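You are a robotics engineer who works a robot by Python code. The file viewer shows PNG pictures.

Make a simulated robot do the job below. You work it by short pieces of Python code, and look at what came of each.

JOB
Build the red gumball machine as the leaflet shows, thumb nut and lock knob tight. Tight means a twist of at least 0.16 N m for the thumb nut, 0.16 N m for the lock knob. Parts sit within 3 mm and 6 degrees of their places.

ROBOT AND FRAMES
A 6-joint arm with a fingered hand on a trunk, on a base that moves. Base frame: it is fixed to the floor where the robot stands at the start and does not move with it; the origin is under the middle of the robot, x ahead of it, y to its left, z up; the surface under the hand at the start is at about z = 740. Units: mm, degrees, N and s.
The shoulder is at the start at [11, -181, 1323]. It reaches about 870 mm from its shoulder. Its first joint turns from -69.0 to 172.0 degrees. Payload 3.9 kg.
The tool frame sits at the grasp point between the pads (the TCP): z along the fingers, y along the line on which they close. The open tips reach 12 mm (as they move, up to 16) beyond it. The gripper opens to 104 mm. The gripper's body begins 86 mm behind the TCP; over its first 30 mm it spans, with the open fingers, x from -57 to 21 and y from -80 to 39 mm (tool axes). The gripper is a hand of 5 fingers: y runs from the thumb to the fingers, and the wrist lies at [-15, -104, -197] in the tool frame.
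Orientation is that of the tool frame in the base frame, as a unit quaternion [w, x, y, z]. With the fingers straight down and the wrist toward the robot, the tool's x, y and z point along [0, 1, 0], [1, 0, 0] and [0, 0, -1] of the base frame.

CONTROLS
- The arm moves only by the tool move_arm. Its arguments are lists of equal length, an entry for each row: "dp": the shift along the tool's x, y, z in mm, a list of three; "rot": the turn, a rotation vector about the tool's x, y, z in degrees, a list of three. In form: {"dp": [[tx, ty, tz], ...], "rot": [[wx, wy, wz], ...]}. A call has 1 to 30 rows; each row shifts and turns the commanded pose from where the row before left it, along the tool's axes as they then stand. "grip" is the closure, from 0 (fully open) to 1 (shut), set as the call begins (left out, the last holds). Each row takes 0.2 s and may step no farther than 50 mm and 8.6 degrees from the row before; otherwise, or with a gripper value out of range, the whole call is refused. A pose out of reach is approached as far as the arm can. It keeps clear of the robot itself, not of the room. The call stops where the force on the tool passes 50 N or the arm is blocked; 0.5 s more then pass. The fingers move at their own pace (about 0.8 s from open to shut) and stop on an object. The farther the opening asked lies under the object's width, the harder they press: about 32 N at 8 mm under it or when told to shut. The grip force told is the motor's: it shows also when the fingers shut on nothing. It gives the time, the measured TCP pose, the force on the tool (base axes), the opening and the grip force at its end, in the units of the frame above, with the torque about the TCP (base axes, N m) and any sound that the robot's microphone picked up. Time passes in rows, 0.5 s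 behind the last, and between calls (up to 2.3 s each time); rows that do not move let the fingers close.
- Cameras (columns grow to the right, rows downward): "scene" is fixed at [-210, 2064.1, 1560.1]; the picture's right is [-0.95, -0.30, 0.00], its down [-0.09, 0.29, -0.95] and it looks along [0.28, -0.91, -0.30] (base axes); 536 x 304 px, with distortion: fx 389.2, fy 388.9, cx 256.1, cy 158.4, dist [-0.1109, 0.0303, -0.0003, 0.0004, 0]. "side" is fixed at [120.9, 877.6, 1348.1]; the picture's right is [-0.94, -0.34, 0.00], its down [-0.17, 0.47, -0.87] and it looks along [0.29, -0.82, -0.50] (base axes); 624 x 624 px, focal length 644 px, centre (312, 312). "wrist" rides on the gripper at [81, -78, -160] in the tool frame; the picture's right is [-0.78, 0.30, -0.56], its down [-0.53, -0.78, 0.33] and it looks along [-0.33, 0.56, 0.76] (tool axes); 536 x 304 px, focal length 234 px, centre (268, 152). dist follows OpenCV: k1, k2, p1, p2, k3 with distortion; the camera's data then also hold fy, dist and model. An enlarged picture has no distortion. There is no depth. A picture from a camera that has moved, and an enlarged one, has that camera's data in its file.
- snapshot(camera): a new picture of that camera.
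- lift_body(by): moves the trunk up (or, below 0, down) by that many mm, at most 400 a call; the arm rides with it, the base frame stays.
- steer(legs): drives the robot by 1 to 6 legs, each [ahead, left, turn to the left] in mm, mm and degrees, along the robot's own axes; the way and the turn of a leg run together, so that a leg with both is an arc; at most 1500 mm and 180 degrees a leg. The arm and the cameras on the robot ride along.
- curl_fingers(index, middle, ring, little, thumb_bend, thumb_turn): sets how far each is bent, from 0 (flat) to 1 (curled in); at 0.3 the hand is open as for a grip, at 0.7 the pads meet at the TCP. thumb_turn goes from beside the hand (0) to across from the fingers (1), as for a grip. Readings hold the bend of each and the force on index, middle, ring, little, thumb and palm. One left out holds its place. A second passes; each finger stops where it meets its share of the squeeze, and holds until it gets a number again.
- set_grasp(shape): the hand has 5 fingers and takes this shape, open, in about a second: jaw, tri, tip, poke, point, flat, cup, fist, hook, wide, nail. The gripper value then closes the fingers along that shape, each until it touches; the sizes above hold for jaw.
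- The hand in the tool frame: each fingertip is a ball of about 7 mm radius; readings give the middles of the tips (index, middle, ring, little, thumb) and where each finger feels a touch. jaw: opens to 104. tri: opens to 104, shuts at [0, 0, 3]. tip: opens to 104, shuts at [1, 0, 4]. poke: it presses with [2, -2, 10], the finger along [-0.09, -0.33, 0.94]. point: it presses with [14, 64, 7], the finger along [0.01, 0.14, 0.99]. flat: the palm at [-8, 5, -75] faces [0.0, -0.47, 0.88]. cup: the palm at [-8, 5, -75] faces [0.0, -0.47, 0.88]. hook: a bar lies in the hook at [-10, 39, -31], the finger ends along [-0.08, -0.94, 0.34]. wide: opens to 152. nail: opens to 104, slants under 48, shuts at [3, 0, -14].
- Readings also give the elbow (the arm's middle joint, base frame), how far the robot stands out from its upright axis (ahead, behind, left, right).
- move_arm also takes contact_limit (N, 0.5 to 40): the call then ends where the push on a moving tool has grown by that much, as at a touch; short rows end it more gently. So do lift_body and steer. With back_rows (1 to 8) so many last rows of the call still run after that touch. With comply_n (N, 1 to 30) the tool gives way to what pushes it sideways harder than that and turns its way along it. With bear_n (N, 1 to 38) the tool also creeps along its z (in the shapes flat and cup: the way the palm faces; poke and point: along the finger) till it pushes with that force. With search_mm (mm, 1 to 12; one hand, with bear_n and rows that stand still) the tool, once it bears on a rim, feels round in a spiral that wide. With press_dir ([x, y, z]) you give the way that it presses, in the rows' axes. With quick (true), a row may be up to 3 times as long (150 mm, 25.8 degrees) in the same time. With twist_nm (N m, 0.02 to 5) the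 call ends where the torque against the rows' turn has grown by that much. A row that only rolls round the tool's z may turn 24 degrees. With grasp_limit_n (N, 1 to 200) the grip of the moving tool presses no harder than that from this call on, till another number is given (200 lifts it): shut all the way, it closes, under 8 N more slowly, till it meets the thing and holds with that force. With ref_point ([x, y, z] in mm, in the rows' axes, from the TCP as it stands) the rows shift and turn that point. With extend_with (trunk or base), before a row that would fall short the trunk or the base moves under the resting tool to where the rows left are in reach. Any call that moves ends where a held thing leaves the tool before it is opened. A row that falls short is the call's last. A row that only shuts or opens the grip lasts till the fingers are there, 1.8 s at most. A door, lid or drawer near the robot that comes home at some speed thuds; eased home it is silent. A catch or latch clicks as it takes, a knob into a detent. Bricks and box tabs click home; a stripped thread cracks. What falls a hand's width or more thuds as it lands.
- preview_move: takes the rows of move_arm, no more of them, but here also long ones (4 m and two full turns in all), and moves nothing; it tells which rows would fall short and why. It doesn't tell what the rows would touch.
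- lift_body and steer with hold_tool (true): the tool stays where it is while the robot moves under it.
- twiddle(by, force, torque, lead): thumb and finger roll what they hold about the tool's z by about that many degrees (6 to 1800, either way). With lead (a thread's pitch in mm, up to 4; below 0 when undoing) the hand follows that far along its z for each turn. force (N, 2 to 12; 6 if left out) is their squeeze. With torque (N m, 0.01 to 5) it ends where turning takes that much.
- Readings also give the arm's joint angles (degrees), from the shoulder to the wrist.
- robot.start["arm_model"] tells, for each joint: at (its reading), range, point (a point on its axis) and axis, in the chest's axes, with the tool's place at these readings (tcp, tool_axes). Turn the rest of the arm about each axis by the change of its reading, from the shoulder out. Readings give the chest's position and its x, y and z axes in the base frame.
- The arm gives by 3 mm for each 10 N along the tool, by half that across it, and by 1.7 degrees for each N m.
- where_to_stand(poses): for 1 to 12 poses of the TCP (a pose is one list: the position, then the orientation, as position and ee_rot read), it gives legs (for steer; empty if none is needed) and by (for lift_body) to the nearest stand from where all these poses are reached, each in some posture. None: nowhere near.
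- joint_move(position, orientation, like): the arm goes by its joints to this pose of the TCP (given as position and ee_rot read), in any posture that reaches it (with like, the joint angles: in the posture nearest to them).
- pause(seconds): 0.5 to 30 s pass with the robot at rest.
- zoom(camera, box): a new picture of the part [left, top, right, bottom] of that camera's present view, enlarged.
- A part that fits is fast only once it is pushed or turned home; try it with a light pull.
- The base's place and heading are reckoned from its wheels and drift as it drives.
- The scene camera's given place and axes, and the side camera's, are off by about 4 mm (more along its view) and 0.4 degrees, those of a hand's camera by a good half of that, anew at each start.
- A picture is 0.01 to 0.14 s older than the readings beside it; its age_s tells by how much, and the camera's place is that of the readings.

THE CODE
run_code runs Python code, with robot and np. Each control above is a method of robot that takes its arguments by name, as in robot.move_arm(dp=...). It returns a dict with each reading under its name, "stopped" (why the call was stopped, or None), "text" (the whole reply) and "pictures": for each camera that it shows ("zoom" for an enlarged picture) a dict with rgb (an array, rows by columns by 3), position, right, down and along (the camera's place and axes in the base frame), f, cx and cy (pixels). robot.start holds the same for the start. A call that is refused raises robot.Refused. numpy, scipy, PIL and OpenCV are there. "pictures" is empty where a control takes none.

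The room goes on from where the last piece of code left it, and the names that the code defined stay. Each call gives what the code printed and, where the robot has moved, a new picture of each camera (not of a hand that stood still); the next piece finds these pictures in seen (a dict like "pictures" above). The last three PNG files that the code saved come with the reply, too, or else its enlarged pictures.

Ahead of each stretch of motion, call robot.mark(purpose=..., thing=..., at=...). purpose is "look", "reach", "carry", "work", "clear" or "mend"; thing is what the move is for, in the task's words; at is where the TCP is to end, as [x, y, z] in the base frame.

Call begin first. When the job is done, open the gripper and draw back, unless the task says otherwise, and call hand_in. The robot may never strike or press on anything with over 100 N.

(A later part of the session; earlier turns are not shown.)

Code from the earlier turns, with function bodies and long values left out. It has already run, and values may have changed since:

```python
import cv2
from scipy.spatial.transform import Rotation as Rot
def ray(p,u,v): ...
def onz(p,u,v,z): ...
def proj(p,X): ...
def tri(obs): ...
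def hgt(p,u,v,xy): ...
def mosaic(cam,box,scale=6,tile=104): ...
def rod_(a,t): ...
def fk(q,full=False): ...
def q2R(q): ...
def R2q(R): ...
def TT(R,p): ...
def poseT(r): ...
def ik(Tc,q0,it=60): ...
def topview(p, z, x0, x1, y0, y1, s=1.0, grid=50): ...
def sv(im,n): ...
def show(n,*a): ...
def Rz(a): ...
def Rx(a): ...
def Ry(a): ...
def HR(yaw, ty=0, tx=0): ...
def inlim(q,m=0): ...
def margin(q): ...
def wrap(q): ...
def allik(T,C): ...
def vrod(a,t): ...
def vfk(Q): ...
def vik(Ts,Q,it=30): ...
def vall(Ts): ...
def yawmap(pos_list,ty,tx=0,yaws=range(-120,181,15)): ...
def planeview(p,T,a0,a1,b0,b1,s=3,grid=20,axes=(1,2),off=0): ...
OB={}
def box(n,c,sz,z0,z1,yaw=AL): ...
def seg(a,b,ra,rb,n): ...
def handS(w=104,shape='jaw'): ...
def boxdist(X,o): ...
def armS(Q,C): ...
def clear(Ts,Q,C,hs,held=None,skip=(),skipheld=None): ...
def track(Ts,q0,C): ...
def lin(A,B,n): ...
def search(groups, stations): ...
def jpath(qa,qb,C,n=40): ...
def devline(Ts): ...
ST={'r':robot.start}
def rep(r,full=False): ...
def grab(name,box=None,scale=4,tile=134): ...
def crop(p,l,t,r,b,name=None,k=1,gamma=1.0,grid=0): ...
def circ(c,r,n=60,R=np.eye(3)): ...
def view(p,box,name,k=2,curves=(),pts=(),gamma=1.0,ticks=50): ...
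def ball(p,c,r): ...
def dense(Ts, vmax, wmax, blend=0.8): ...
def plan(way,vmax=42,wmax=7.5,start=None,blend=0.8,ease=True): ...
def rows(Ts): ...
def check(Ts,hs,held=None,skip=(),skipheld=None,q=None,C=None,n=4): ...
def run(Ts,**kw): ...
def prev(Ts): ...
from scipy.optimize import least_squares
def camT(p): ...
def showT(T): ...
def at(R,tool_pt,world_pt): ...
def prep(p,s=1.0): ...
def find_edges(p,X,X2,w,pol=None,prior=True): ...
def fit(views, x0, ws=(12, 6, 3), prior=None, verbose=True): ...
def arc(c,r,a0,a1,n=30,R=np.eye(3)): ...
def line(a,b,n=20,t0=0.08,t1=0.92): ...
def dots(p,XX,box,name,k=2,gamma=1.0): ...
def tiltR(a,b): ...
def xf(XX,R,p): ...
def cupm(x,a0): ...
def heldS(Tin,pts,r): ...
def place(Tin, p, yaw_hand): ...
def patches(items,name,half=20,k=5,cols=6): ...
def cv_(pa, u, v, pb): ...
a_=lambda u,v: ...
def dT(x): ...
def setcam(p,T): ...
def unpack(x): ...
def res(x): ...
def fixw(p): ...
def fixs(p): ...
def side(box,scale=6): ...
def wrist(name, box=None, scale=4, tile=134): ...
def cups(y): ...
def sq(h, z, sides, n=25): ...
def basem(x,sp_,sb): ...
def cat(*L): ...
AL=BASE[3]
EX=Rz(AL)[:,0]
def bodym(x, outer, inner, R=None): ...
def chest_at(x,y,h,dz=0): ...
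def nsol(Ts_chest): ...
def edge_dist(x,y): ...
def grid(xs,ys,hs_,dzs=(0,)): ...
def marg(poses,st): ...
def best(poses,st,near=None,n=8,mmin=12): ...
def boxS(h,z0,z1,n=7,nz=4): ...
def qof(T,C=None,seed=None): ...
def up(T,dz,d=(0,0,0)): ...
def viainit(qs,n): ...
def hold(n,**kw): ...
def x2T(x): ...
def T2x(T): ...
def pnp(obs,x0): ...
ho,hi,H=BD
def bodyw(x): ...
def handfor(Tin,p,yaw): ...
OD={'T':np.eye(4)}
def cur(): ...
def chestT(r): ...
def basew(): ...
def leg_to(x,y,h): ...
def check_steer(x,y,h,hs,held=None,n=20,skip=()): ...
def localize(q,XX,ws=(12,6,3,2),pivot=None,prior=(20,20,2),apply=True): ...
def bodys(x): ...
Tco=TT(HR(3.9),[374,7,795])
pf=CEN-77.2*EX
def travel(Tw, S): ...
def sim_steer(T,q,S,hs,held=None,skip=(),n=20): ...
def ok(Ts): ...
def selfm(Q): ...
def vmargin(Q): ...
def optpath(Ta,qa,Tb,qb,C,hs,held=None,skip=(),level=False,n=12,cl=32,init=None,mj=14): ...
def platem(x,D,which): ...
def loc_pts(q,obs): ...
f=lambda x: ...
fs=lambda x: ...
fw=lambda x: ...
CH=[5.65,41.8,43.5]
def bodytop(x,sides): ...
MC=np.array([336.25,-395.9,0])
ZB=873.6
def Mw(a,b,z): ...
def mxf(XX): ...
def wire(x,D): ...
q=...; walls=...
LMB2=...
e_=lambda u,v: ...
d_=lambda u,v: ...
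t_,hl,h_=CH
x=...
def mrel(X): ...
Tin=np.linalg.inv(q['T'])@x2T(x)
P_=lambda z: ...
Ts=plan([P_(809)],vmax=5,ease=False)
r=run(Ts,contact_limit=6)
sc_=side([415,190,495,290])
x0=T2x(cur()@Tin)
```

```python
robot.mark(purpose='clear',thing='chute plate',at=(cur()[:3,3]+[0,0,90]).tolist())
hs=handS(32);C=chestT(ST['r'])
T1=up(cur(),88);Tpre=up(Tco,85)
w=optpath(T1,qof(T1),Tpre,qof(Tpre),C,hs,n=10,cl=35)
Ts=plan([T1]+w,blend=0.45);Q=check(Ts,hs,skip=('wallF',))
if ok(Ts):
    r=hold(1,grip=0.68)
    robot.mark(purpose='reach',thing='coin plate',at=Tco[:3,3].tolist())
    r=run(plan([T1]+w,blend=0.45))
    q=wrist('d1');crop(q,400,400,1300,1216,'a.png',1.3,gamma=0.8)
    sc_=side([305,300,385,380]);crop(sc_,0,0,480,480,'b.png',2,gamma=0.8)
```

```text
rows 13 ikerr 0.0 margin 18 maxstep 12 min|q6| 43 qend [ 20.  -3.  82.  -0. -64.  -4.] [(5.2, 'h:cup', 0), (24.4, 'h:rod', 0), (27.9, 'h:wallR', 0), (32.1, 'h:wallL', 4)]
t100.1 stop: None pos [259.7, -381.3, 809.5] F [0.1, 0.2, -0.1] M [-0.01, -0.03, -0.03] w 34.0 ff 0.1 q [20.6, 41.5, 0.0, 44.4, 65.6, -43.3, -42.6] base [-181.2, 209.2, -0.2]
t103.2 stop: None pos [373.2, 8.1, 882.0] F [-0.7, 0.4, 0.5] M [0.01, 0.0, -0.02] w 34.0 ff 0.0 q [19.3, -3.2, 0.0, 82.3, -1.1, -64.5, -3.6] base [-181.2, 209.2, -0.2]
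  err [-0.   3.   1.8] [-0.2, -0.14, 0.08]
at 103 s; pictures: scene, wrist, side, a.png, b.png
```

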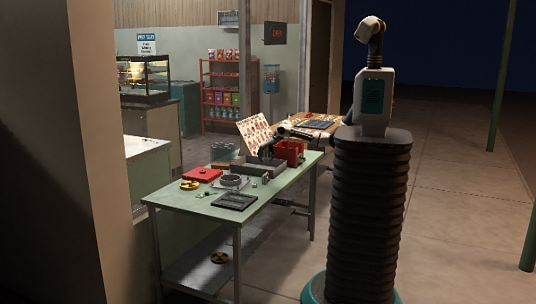

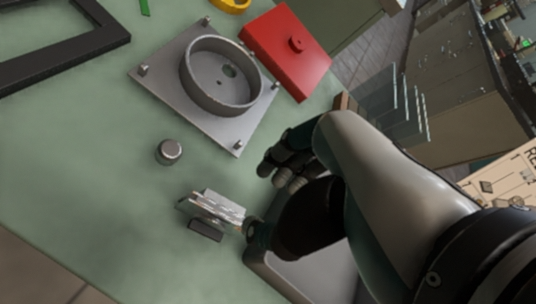

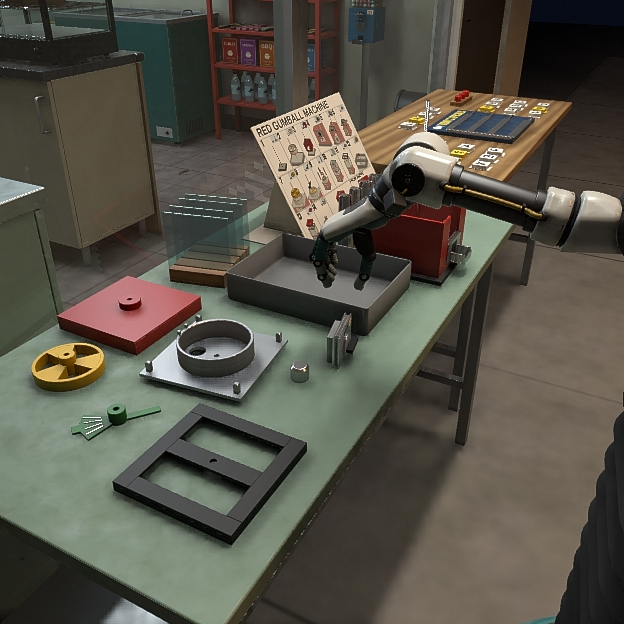

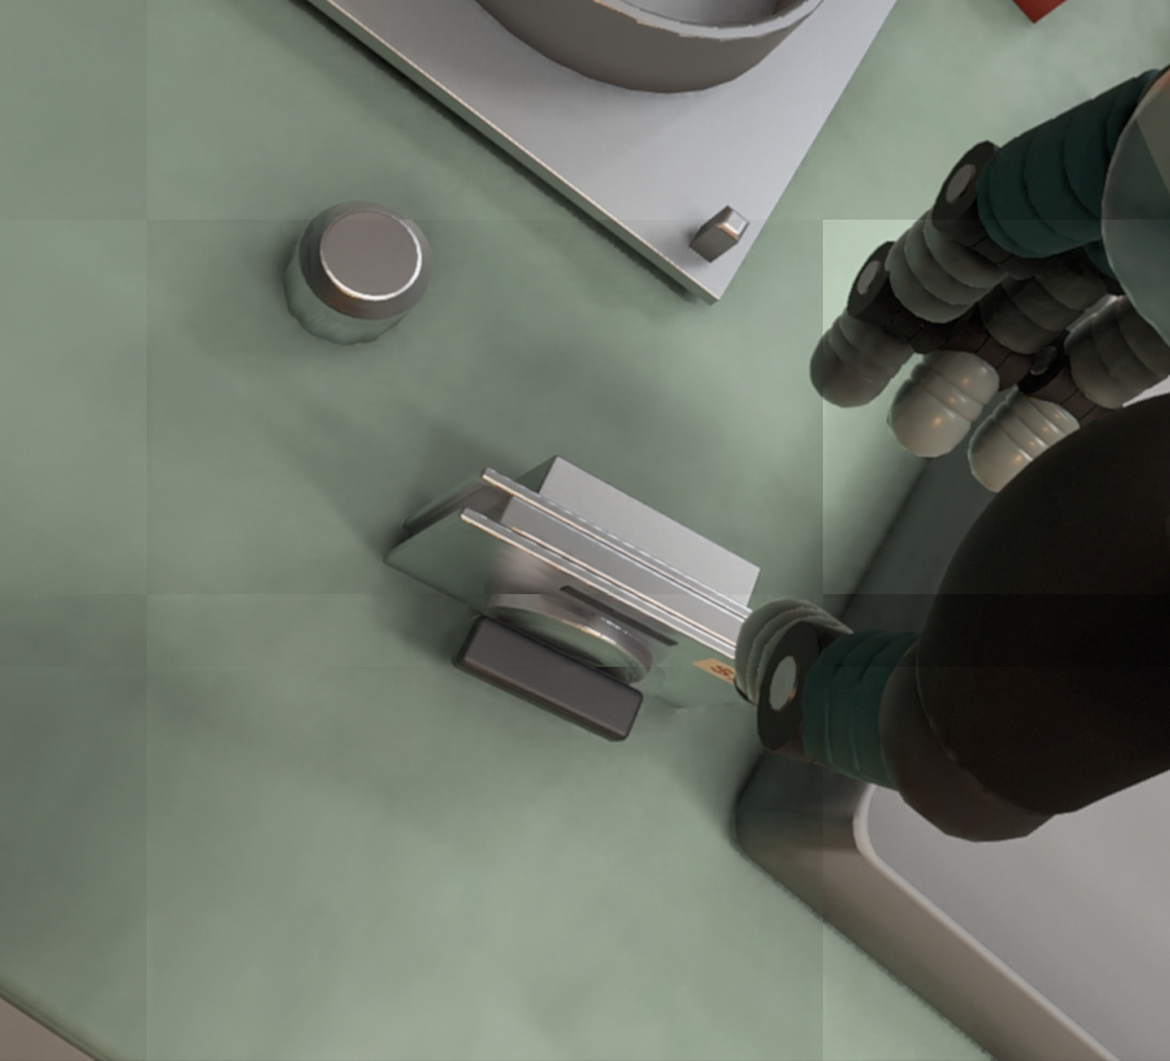

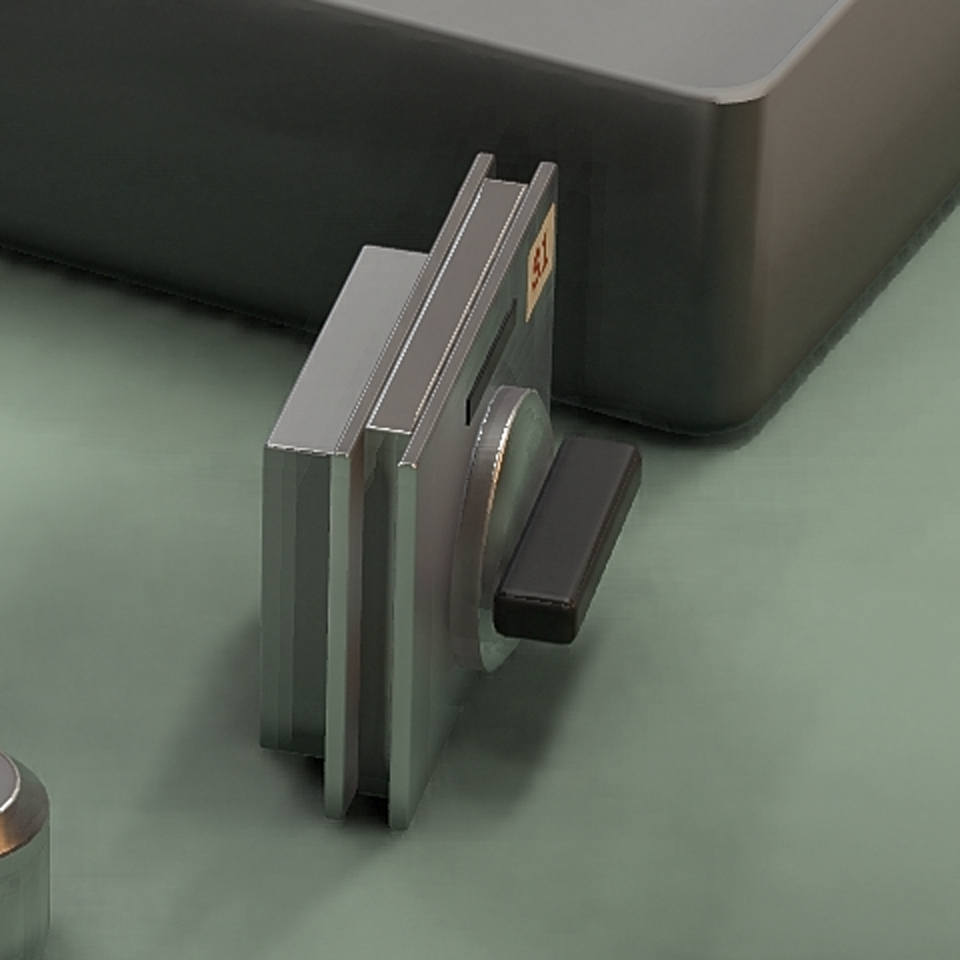

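```python
CO=[5.65,41.8,58.5];t_,hl,h_=CO
d_=lambda u,v:(u/1.3+400,v/1.3+400);e_=lambda u,v:(u/2,v/2)
def pnp_flat(obs,x0,z):
    def res(y):
        T=x2T(np.r_[y[0],y[1],z,y[2],0,0]);return np.concatenate([proj(p,T[:3,:3]@np.array(X)+T[:3,3])-np.array(uv) for p,X,uv in obs])
    s=least_squares(res,x0);print('pnp',s.x.round(2).tolist(),np.abs(s.fun).max().round(1));return np.r_[s.x[0],s.x[1],z,s.x[2],0,0]
xs=pnp_flat([(sc_,[-t_,hl,0],e_(416,467)),(sc_,[t_,hl,0],e_(330,458)),(sc_,[-t_,hl,-h_],e_(407,828)),(sc_,[-t_,-hl,0],e_(557,164)),(sc_,[t_,-hl,0],e_(478,153))],[374,7,4],800.6)
xw=pnp_flat([(q,[-t_,hl,0],d_(461,517)),(q,[t_,hl,0],d_(487,467)),(q,[-t_,hl,-h_],d_(384,559)),(q,[-t_,-hl,-h_],d_(675,712))],[374,7,4],800.6)
Ds=x2T(xs)@np.linalg.inv(x2T(xw));q2=setcam(q,Ds@camT(q));Ti=np.linalg.inv(x2T(xs))
for n,a,b_ in [('box BL',(557,457),(266,446)),('box BR',(760,570),(365,246)),('handle FL',(455,662),(575,603))]:
    X,e=tri([(q2,*d_(*a)),(sc_,*e_(*b_))]);print(n,(Ti@np.r_[X,1])[:3],np.round(e,1).tolist())
def onplane(p,uv,T,ax,val):
    o=(np.linalg.inv(T)@np.r_[p['position'],1])[:3];d=T[:3,:3].T@ray(p,*uv);return o+d*(val-o[ax])/d[ax]
print('dial top',onplane(sc_,e_(530,390),x2T(xs),1,0),'box bottom',onplane(sc_,e_(261,746),x2T(xs),1,27))
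```

```text
pnp [373.93, 6.1, 4.03] 2.0
pnp [373.55, 6.39, 3.39] 3.2
box BL [18.1 27.9 -9.2] [[0.2, -0.4], [0.4, 0.2]]
box BR [ 18.3 -26.2  -8.5] [[-0.4, 0.7], [-0.7, -0.4]]
handle FL [-23.9  22.1 -30.5] [[0.1, -0.2], [0.2, 0.1]]
dial top [-11.9   0.  -11.7] box bottom [ 18.6  27.  -58.7]
at 103 s; pictures: none, as the robot has not moved
```

```python
Tc_=x2T(np.r_[(xw[:2]),800.6,3.8,0,0])
Tg=at(HR(3.8),[-6,0,3.3],(Tc_@[3.1,0,-19,1])[:3])
Ts=plan([up(Tg,25),Tg],vmax=24,blend=0.3);check(Ts,handS(50),skip=('coin',))
if ok(Ts):
    r=run(Ts,grip=0.53)
    q=wrist('d2',[100,80,400,304]);view(q,[200,100,1000,896],'a.png',1.3,wire(T2x(Tc_),CO),gamma=0.8);print(np.linalg.inv(q['T'])@Tc_[:,3])
```

```text
rows 6 ikerr 0.0 margin 17 maxstep 5 min|q6| 46 qend [ 21.  -3.  62.  -0. -46.  -3.] [(33.9, 'h:table', 6), (39.4, 'h:tray', 6), (51.4, 'h:knob', 6), (58.6, 'h:hopper', 6)]
t104.8 stop: None pos [375.2, 7.6, 784.5] F [-0.5, 0.2, 0.1] M [0.02, 0.0, 0.0] w 48.0 ff 0.0 q [21.1, -2.3, 0.0, 61.2, -0.1, -45.5, -3.7] base [-181.2, 209.2, -0.2]
  err [-0.4 -3.5 -0.8] [-0.01, 0.23, 0.15]
[ -2.5  -2.5 -16.5   1. ]
at 105 s; pictures: scene, wrist, side, a.png
```

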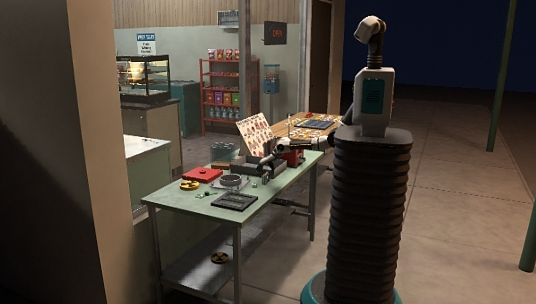

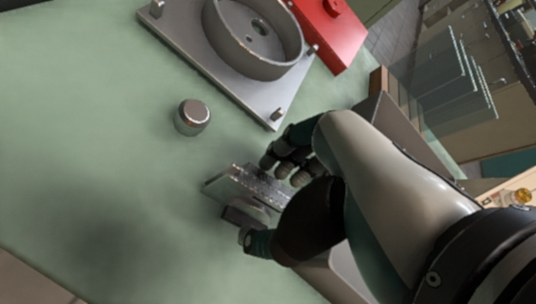

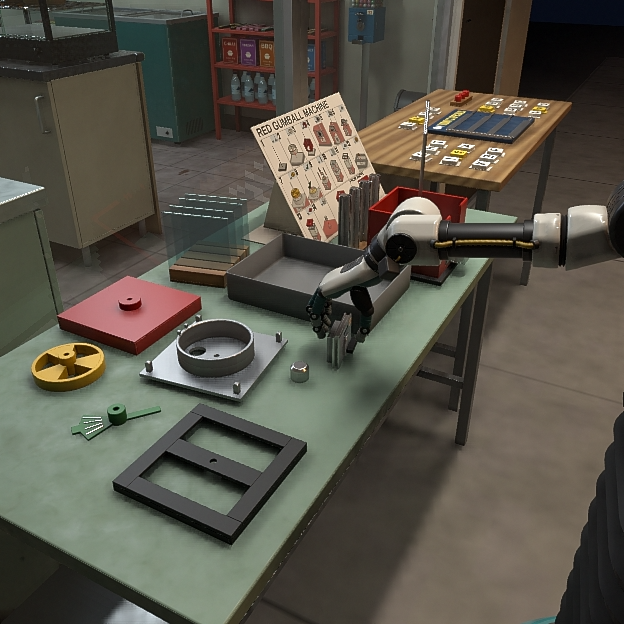

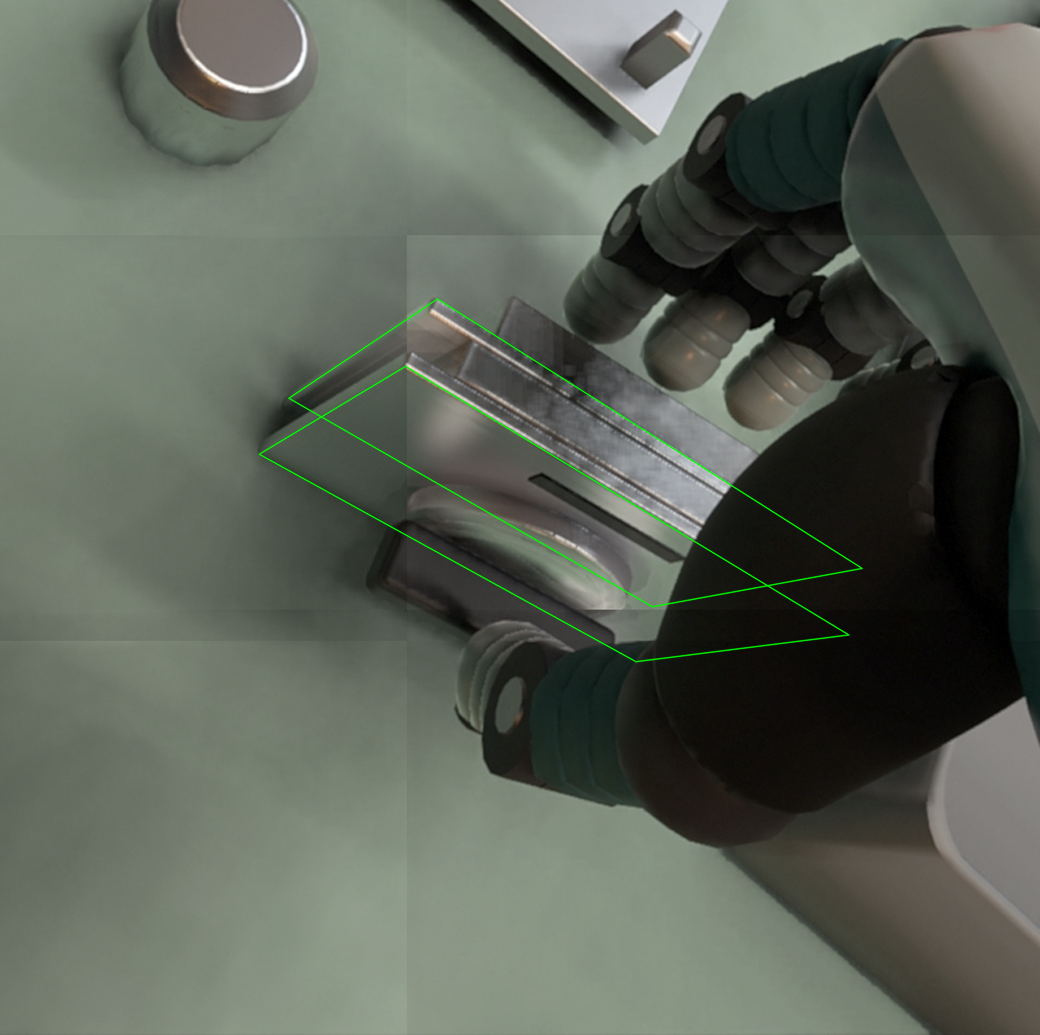

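```python
def startpose():
    T=cur()
    if ST.get('end') is not None and ST['end'][0] is ST['r']:
        E=OD['T']@ST['end'][1]
        return lin(T,E,20)[int(20*ST['end'][2])-1]
    return T
_plan=plan
def plan(way,start=None,**kw): return _plan(way,start=startpose() if start is None else start,**kw)
def run(Ts,**kw):
    dp,ro=rows(Ts)
    for i in range(0,len(dp),30):
        r=rep(robot.move_arm(dp=dp[i:i+30],rot=ro[i:i+30],**kw))
        if r['stopped']: break
    T=cur();print('  err',T[:3,3]-Ts[-1][:3,3],np.degrees(Rot.from_matrix(T[:3,:3]@Ts[-1][:3,:3].T).as_rotvec()).round(2).tolist())
    for k in r:
        if 'sound' in k: print(k,r[k])
    L_=np.linalg.norm(np.array(dp),axis=1).sum()
    ST['end']=None if r['stopped'] or 'comply_n' in kw or 'bear_n' in kw else (r,np.linalg.inv(OD['T'])@Ts[-1],0.6 if L_>150 else 0.3)
    return r
r=rep(robot.move_arm(dp=[[2.5,0.5,-0.5],[0,0,0],[0,0,0]],rot=[[0,0,0]]*3,grip=1.0,grasp_limit_n=14));r=hold(3);print(r['finger forces'],r['fingertips'])
Tin=np.linalg.inv(cur())@Tc_
robot.mark(purpose='carry',thing='coin plate',at=[pf[0],pf[1],858])
OB.pop('coin',None)
r=run(plan([up(cur(),50)],vmax=22));print(r['finger forces'])
q=wrist('d3',[100,80,400,304]);sc_=side([305,280,385,360])
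x0=T2x(q['T']@Tin);view(q,[300,200,850,750],'a.png',2,gamma=0.8);view(sc_,[0,0,480,480],'b.png',2.2,gamma=0.7)
```

```text
t105.9 stop: None pos [375.4, 10.1, 786.8] F [1.1, -0.2, 1.0] M [0.01, 0.0, 0.0] w 26.7 ff 0.1 q [21.1, -2.7, 0.0, 61.4, -0.6, -45.6, -3.4] base [-181.2, 209.2, -0.1]
t106.9 stop: None pos [375.5, 10.3, 785.1] F [-1.6, 0.6, 1.6] M [0.03, 0.05, 0.03] w 24.0 ff 14.2 q [21.0, -2.7, 0.0, 61.5, -0.5, -45.8, -3.4] base [-181.2, 209.2, -0.2]
[7.8, 3.0, 1.5, 0.1, 12.7, 0.1] [[5.8, 16.9, 3.7], [-11.4, 18.3, 3.6], [-28.6, 16.8, -0.5], [-42.5, 13.4, -11.9], [-0.1, -22.2, 2.8]]
t108.2 stop: None pos [374.7, 12.2, 833.7] F [0.0, 0.1, -2.9] M [0.02, -0.03, 0.03] w 20.4 ff 14.3 q [19.4, -3.3, 0.0, 73.0, -1.1, -55.6, -3.4] base [-181.2, 209.2, -0.2]
  err [-1.   2.6 -1.5] [0.0, -0.02, 0.03]
[7.5, 3.4, 0.7, 0.0, 13.9, 0.0]
at 108 s; pictures: scene, wrist, side, a.png, b.png
```

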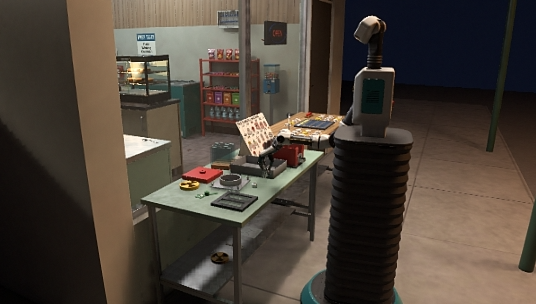

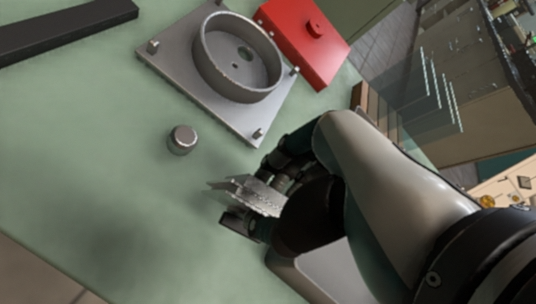

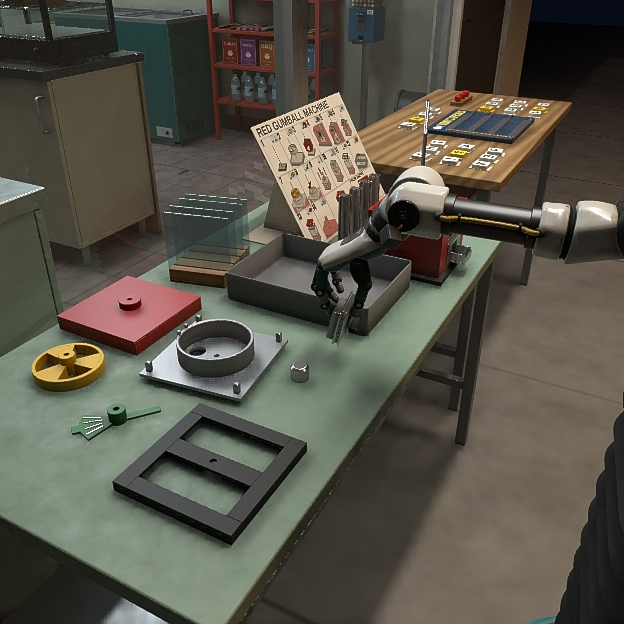

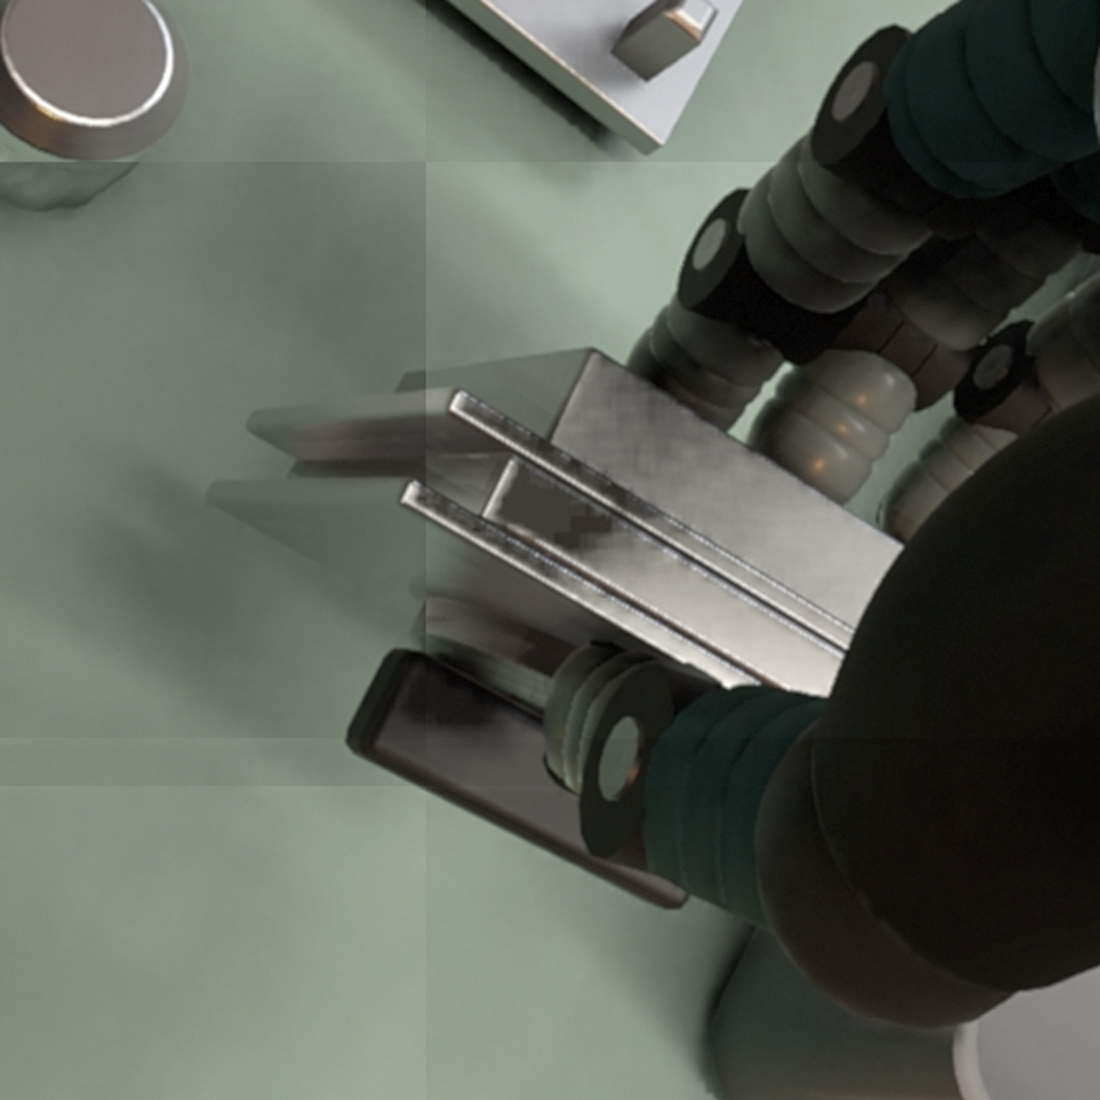

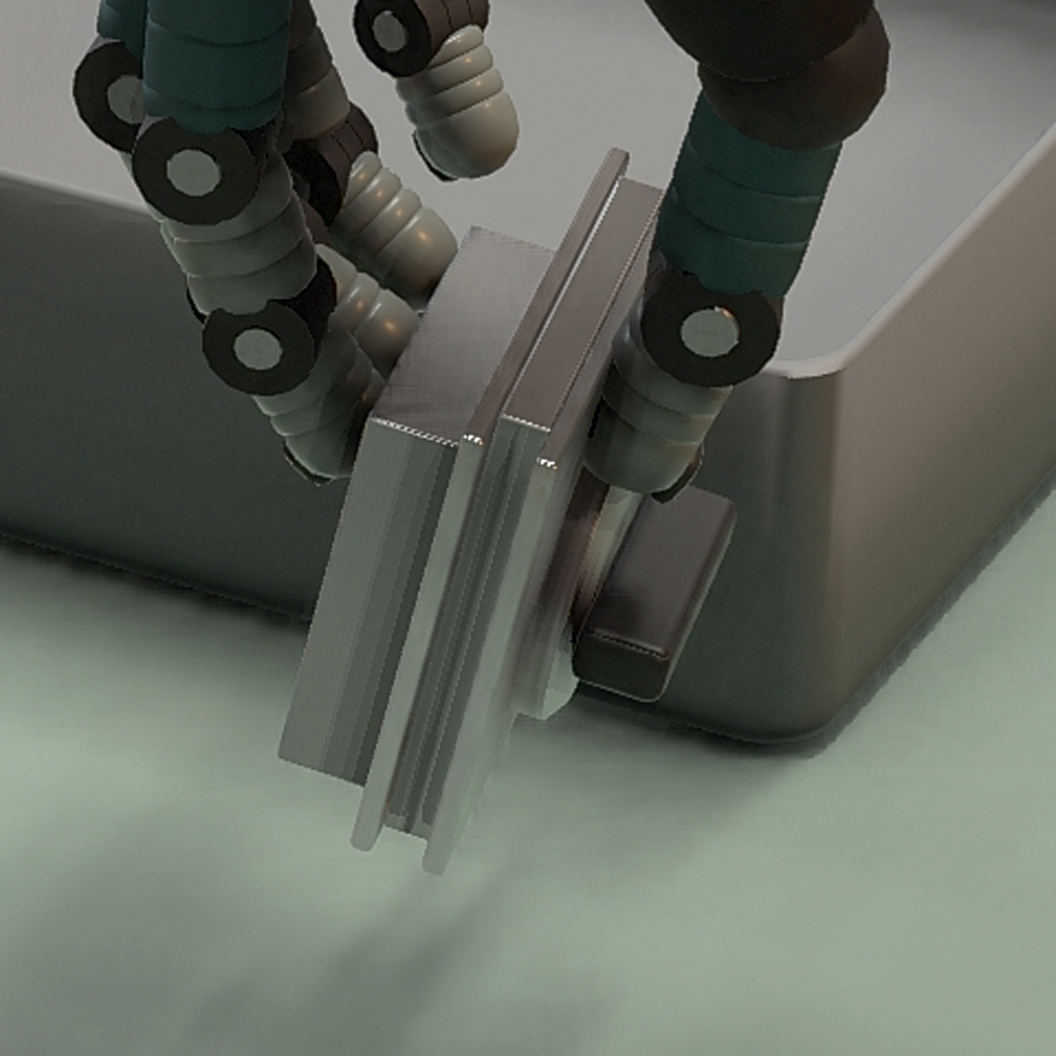

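```python
d_=lambda u,v:(u/2+300,v/2+200);e_=lambda u,v:(u/2.2,v/2.2)
obs=[(sc_,[-t_,hl,0],e_(558,465)),(sc_,[t_,hl,0],e_(461,436)),(sc_,[-t_,hl,-h_],e_(442,877)),(sc_,[t_,hl,-h_],e_(350,847)),(sc_,[t_,-hl,0],e_(613,146)),(sc_,[18.2,27.5,-9],e_(370,419)),(sc_,[18.2,-27,-9],e_(473,226)),
     (q,[-t_,hl,0],d_(399,503)),(q,[t_,hl,0],d_(459,387)),(q,[t_,hl,-h_],d_(252,410)),(q,[18.2,27.5,-9],d_(594,347))]
x=pnp(obs,x0);Tin=np.linalg.inv(q['T'])@x2T(x)
r=rep(robot.pause(seconds=1.5));print(r['fingertips'],r['finger forces'],r['touch'])
q2=wrist('d4',[100,80,400,304]);a=cv2.cvtColor(q['rgb'],cv2.COLOR_RGB2GRAY);b=cv2.cvtColor(q2['rgb'],cv2.COLOR_RGB2GRAY)
sv(cv2.resize(np.stack([a,b,b],-1)[200:750,300:850],None,fx=2,fy=2),'a.png')
P_=lambda z:TT(Rz(AL),Mw(-77.2,0,z))@np.linalg.inv(Tin)
for z in (ZB+58.5+5,ZB): print(nsol((np.linalg.inv(chestT(ST['r']))@P_(z))[None]),clear([P_(z)],None,None,handS(24))[:3],clear([P_(z)],None,None,handS(44))[:3])
```

```text
pnp [363.12, 6.79, 845.32, 4.87, 4.02, -11.4] 2.1
t109.7 stop: None pos [374.8, 12.1, 833.7] F [-0.5, -0.1, -2.0] M [0.03, 0.0, 0.0] w 20.2 ff 13.6 q [19.4, -3.3, 0.0, 73.0, -1.1, -55.6, -3.4] base [-181.2, 209.2, -0.2]
[[6.1, 17.1, 4.0], [-10.8, 16.5, 2.9], [-27.3, 16.2, 0.0], [-42.8, 12.2, -11.9], [0.8, -19.5, 2.6]] [7.6, 3.3, 0.8, 0.0, 14.0, 0.0] [[5.5, 10.3, 4.9], [-11.3, 10.3, 4.1], [-26.9, 9.9, 1.8], None, [0.2, -16.1, 3.0]]
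(array([[ 21.1,  45.4,   0. ,  65.2,  42.5, -67.7,  -9.5]]), array([39.6])) [(4.7, 'h:rod', 0), (41.6, 'h:wallF', 0), (63.2, 'h:wallR', 0)] [(4.7, 'h:rod', 0), (45.7, 'h:wallF', 0), (61.7, 'h:wallR', 0)]
(array([[ 25.3,  39.7,   0. ,  51.1,  39.6, -59. , -17.1]]), array([31.1])) [(-1.6, 'h:wallF', 0), (4.7, 'h:rod', 0), (31.1, 'h:wallR', 0)] [(4.7, 'h:rod', 0), (6.9, 'h:wallF', 0), (30.9, 'h:wallR', 0)]
at 110 s; pictures: scene, wrist, side, a.png
```

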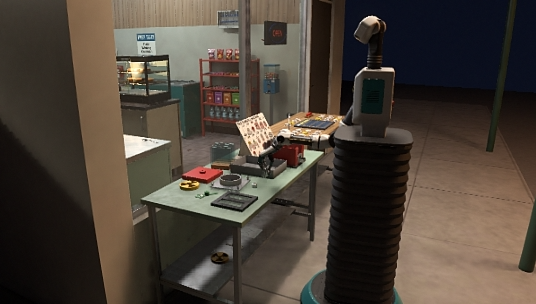

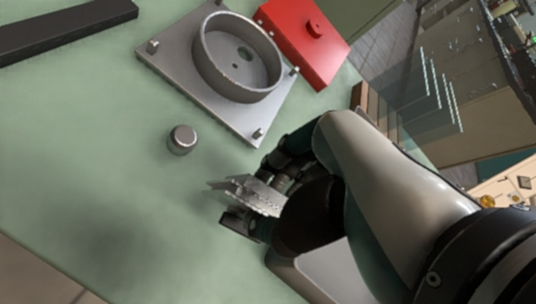

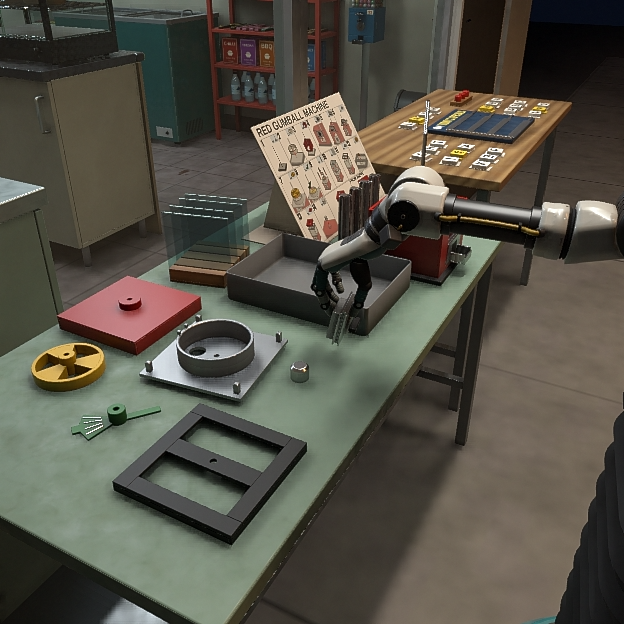

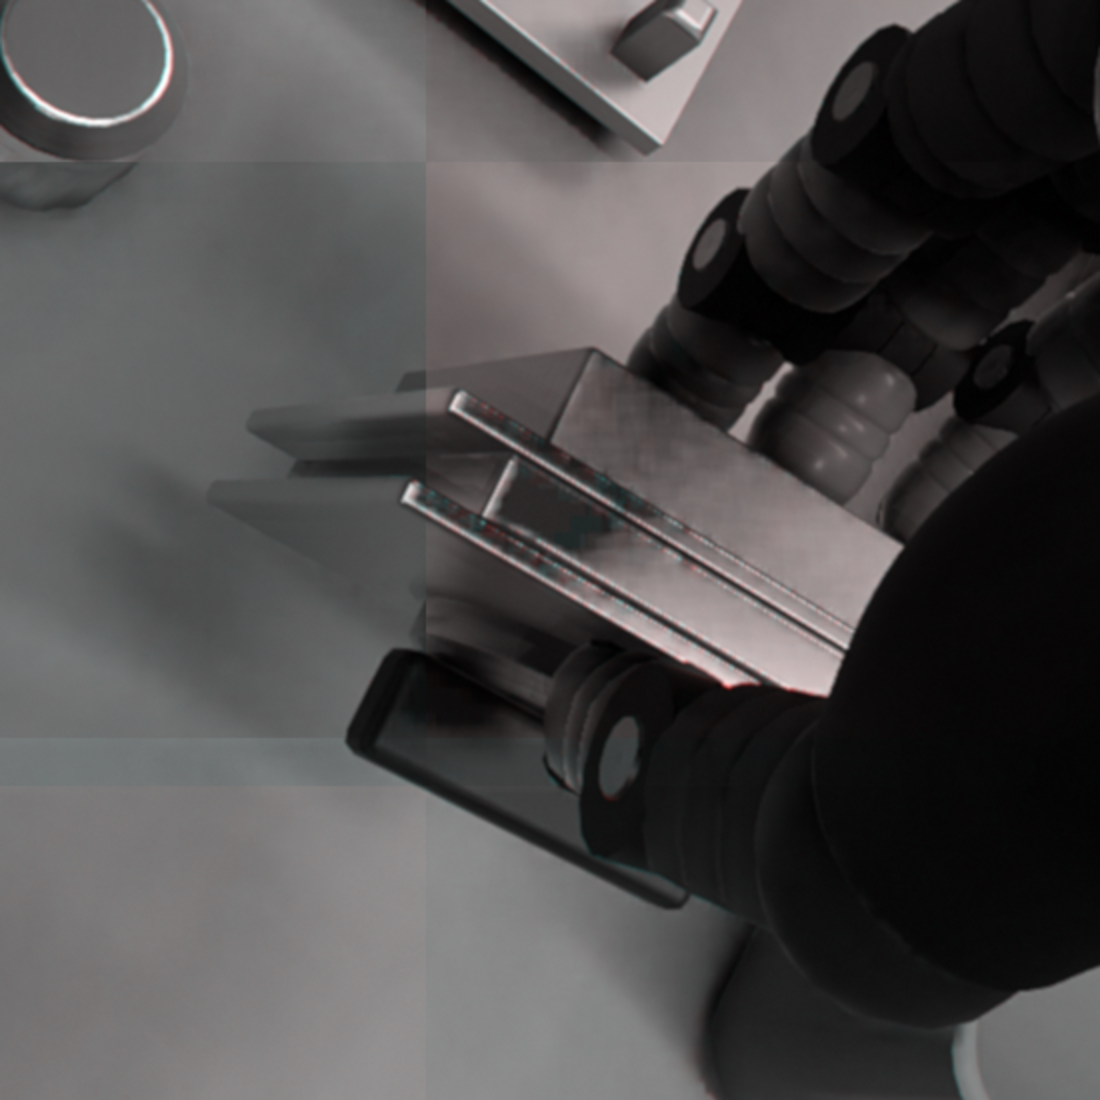

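```python
plS=heldS(Tin,[[a,b,c_] for a in (-18,12) for b in (-38,0,38) for c_ in (-6,-54)],6);hs=handS(24);C=chestT(ST['r'])
Tp=up(P_(ZB+58.5+8),0,-10*EX);T1=up(Tp,18,-22*EX)
w=optpath(cur(),np.array(ST['r']['joint angles']),T1,qof(T1),C,hs,plS,level=True,n=10,cl=35)
Ts=plan(w+[Tp],blend=0.45,vmax=36);Q=check(Ts,hs,plS,n=6)
if ok(Ts):
    r=run(Ts);print(r['finger forces'])
    q=wrist('d5',[100,20,400,304]);sc_=side([410,120,510,240]);x0=T2x(q['T']@Tin);print(x0)
    localize(q,LMB2,ws=(8,4,2));x0=T2x(q['T']@Tin)
    view(sc_,[0,0,600,720],'b.png',1.7,wire(x0,CO),gamma=0.7);view(q,[250,400,850,1000],'a.png',2,wire(x0,CO)+walls,gamma=0.8)
```

```text
rows 15 ikerr 0.0 margin 17 maxstep 9 min|q6| 56 qend [ 17.  47.  69.  44. -68.  -7.] [(6.5, 'p:wallF', 15), (14.7, 'h:rod', 15), (19.6, 'p:tray', 2), (32.5, 'p:wallL', 15), (33.1, 'p:wallR', 15), (39.1, 'p:knob', 0)]
t114.0 stop: None pos [256.4, -379.3, 926.0] F [0.4, 0.1, -2.2] M [0.03, -0.03, 0.02] w 18.8 ff 14.2 q [16.9, 47.1, 0.0, 70.1, 44.0, -67.4, -6.6] base [-181.2, 209.2, -0.1]
  err [-0.7  1.  -0.5] [-0.05, -0.17, 0.24]
[7.9, 3.3, 0.7, 0.0, 13.8, 0.1]
[ 249.2 -382.9  939.6   -7.7   -0.    -0.2]
fit [0.07, 0.63, -0.26] sd [0.05, 0.04, 0.04] n 100 med 0.29 inl 0.89
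at 114 s; pictures: scene, wrist, side, b.png, a.png
```

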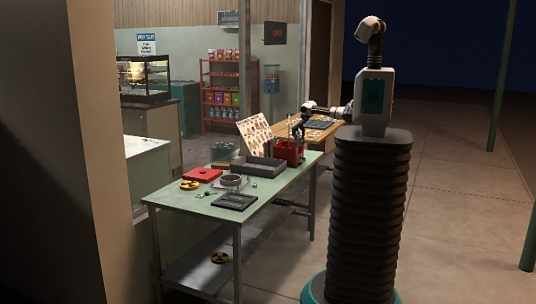

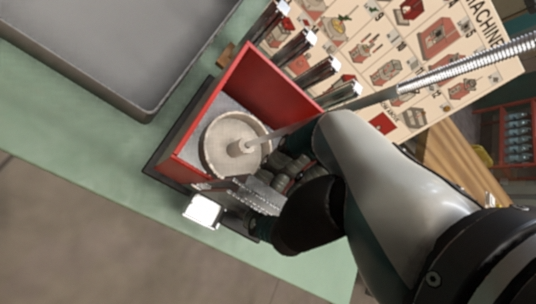

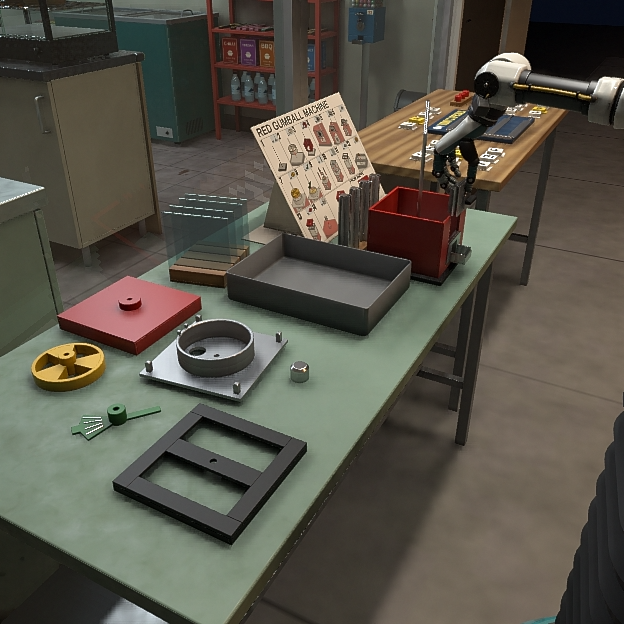

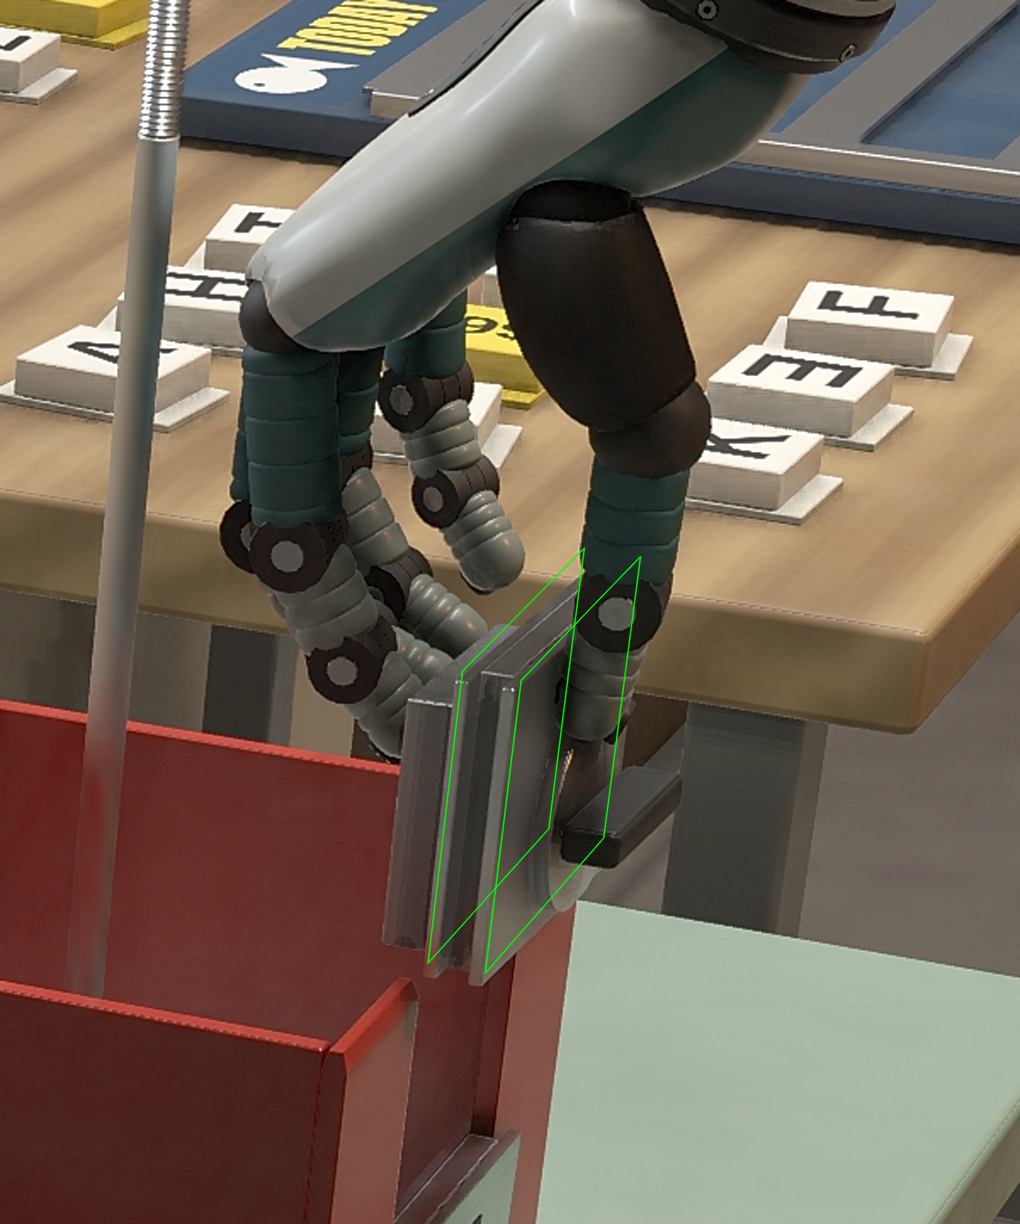

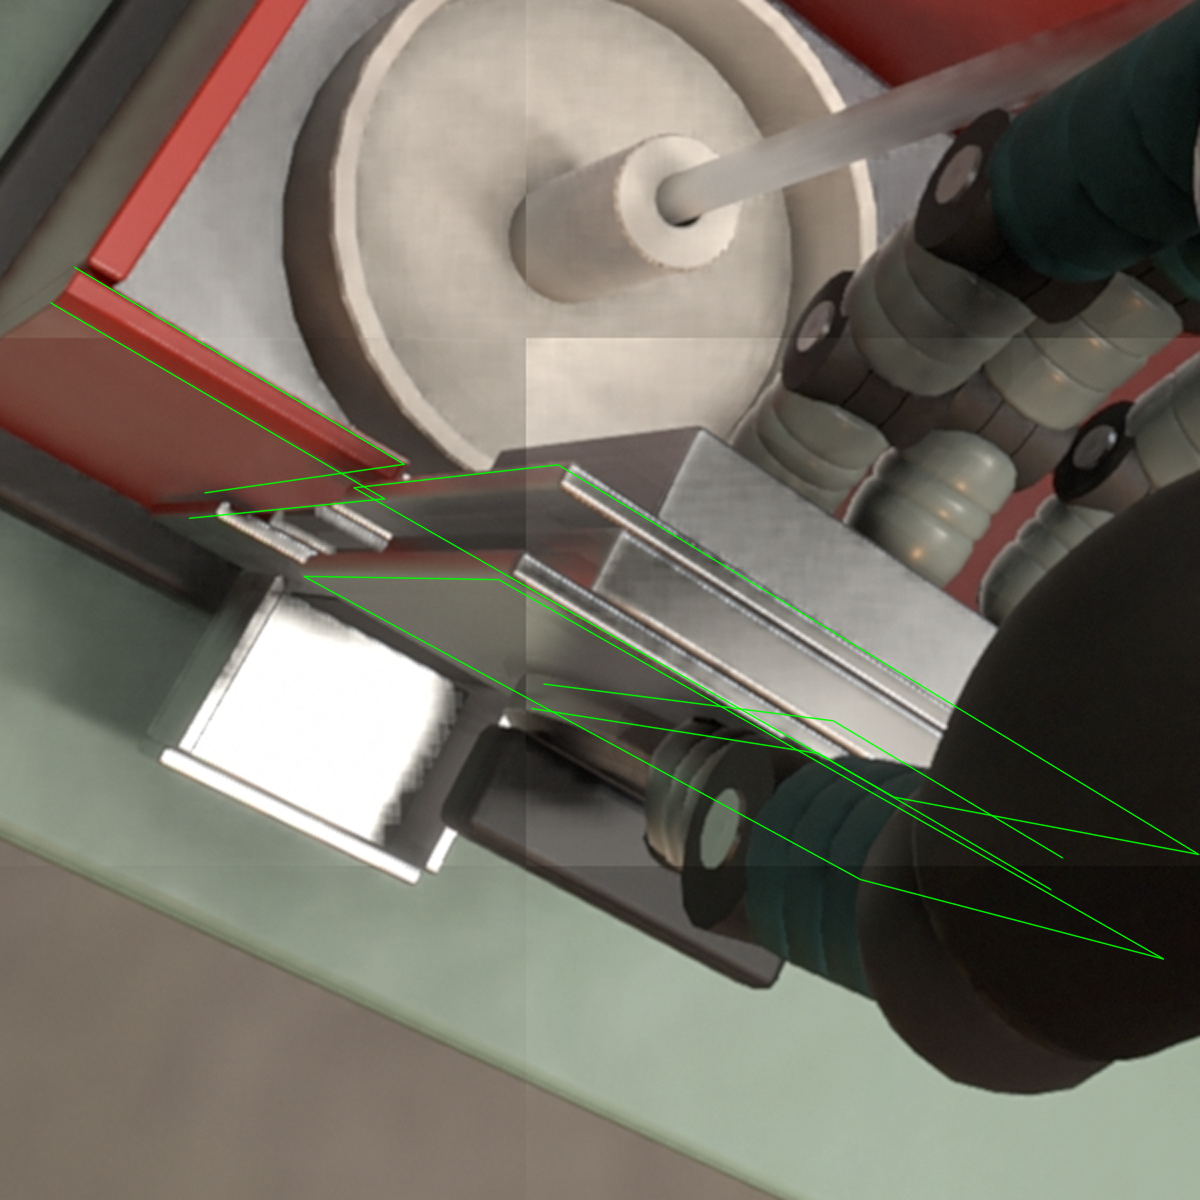

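```python
d_=lambda u,v:(u/2+250,v/2+400);e_=lambda u,v:(u/1.7,v/1.7)
obs=[(sc_,[-t_,hl,0],e_(515,690)),(sc_,[t_,hl,0],e_(456,682)),(sc_,[-t_,hl,-h_],e_(485,985)),(sc_,[t_,hl,-h_],e_(423,975)),(sc_,[18.2,27.5,-9],e_(408,700)),(sc_,[18.2,-27,-9],e_(497,625)),
     (q,[-t_,hl,0],d_(513,573)),(q,[t_,hl,0],d_(573,463)),(q,[18.2,27.5,-9],d_(703,427)),(q,[-t_,hl,-h_],d_(306,570))]
x=pnp(obs,x0);Tin=np.linalg.inv(q['T'])@x2T(x)
P_=lambda z:TT(Rz(AL),Mw(-77.2,0,z))@np.linalg.inv(Tin)
r=run(plan([P_(ZB+58.5+4)],vmax=5,wmax=1))
q=wrist('d6',[100,20,400,304]);sc_=side([425,160,505,240])
localize(q,LMB2,ws=(6,4,2));x0=T2x(q['T']@Tin);print(x0)
view(sc_,[60,40,400,400],'b.png',3,wire(x0,CO)+walls,gamma=0.7);view(q,[250,400,850,1000],'a.png',2,wire(x0,CO)+walls,gamma=0.8)
```

```text
pnp [249.96, -386.05, 935.66, -8.51, 1.43, 0.55] 2.6
t115.0 stop: None pos [267.0, -378.2, 926.2] F [-0.1, -0.2, -2.9] M [0.04, -0.06, 0.0] w 18.8 ff 14.4 q [18.9, 45.4, 0.0, 69.0, 41.0, -67.4, -7.3] base [-181.2, 209.2, -0.2]
  err [0.8 0.5 0.3] [0.13, 0.12, -0.28]
fit [-0.03, -0.42, 0.03] sd [0.05, 0.05, 0.05] n 98 med 0.36 inl 0.89
[ 260.6 -384.2  936.4   -8.3    0.1    0.1]
at 115 s; pictures: scene, wrist, side, b.png, a.png
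```

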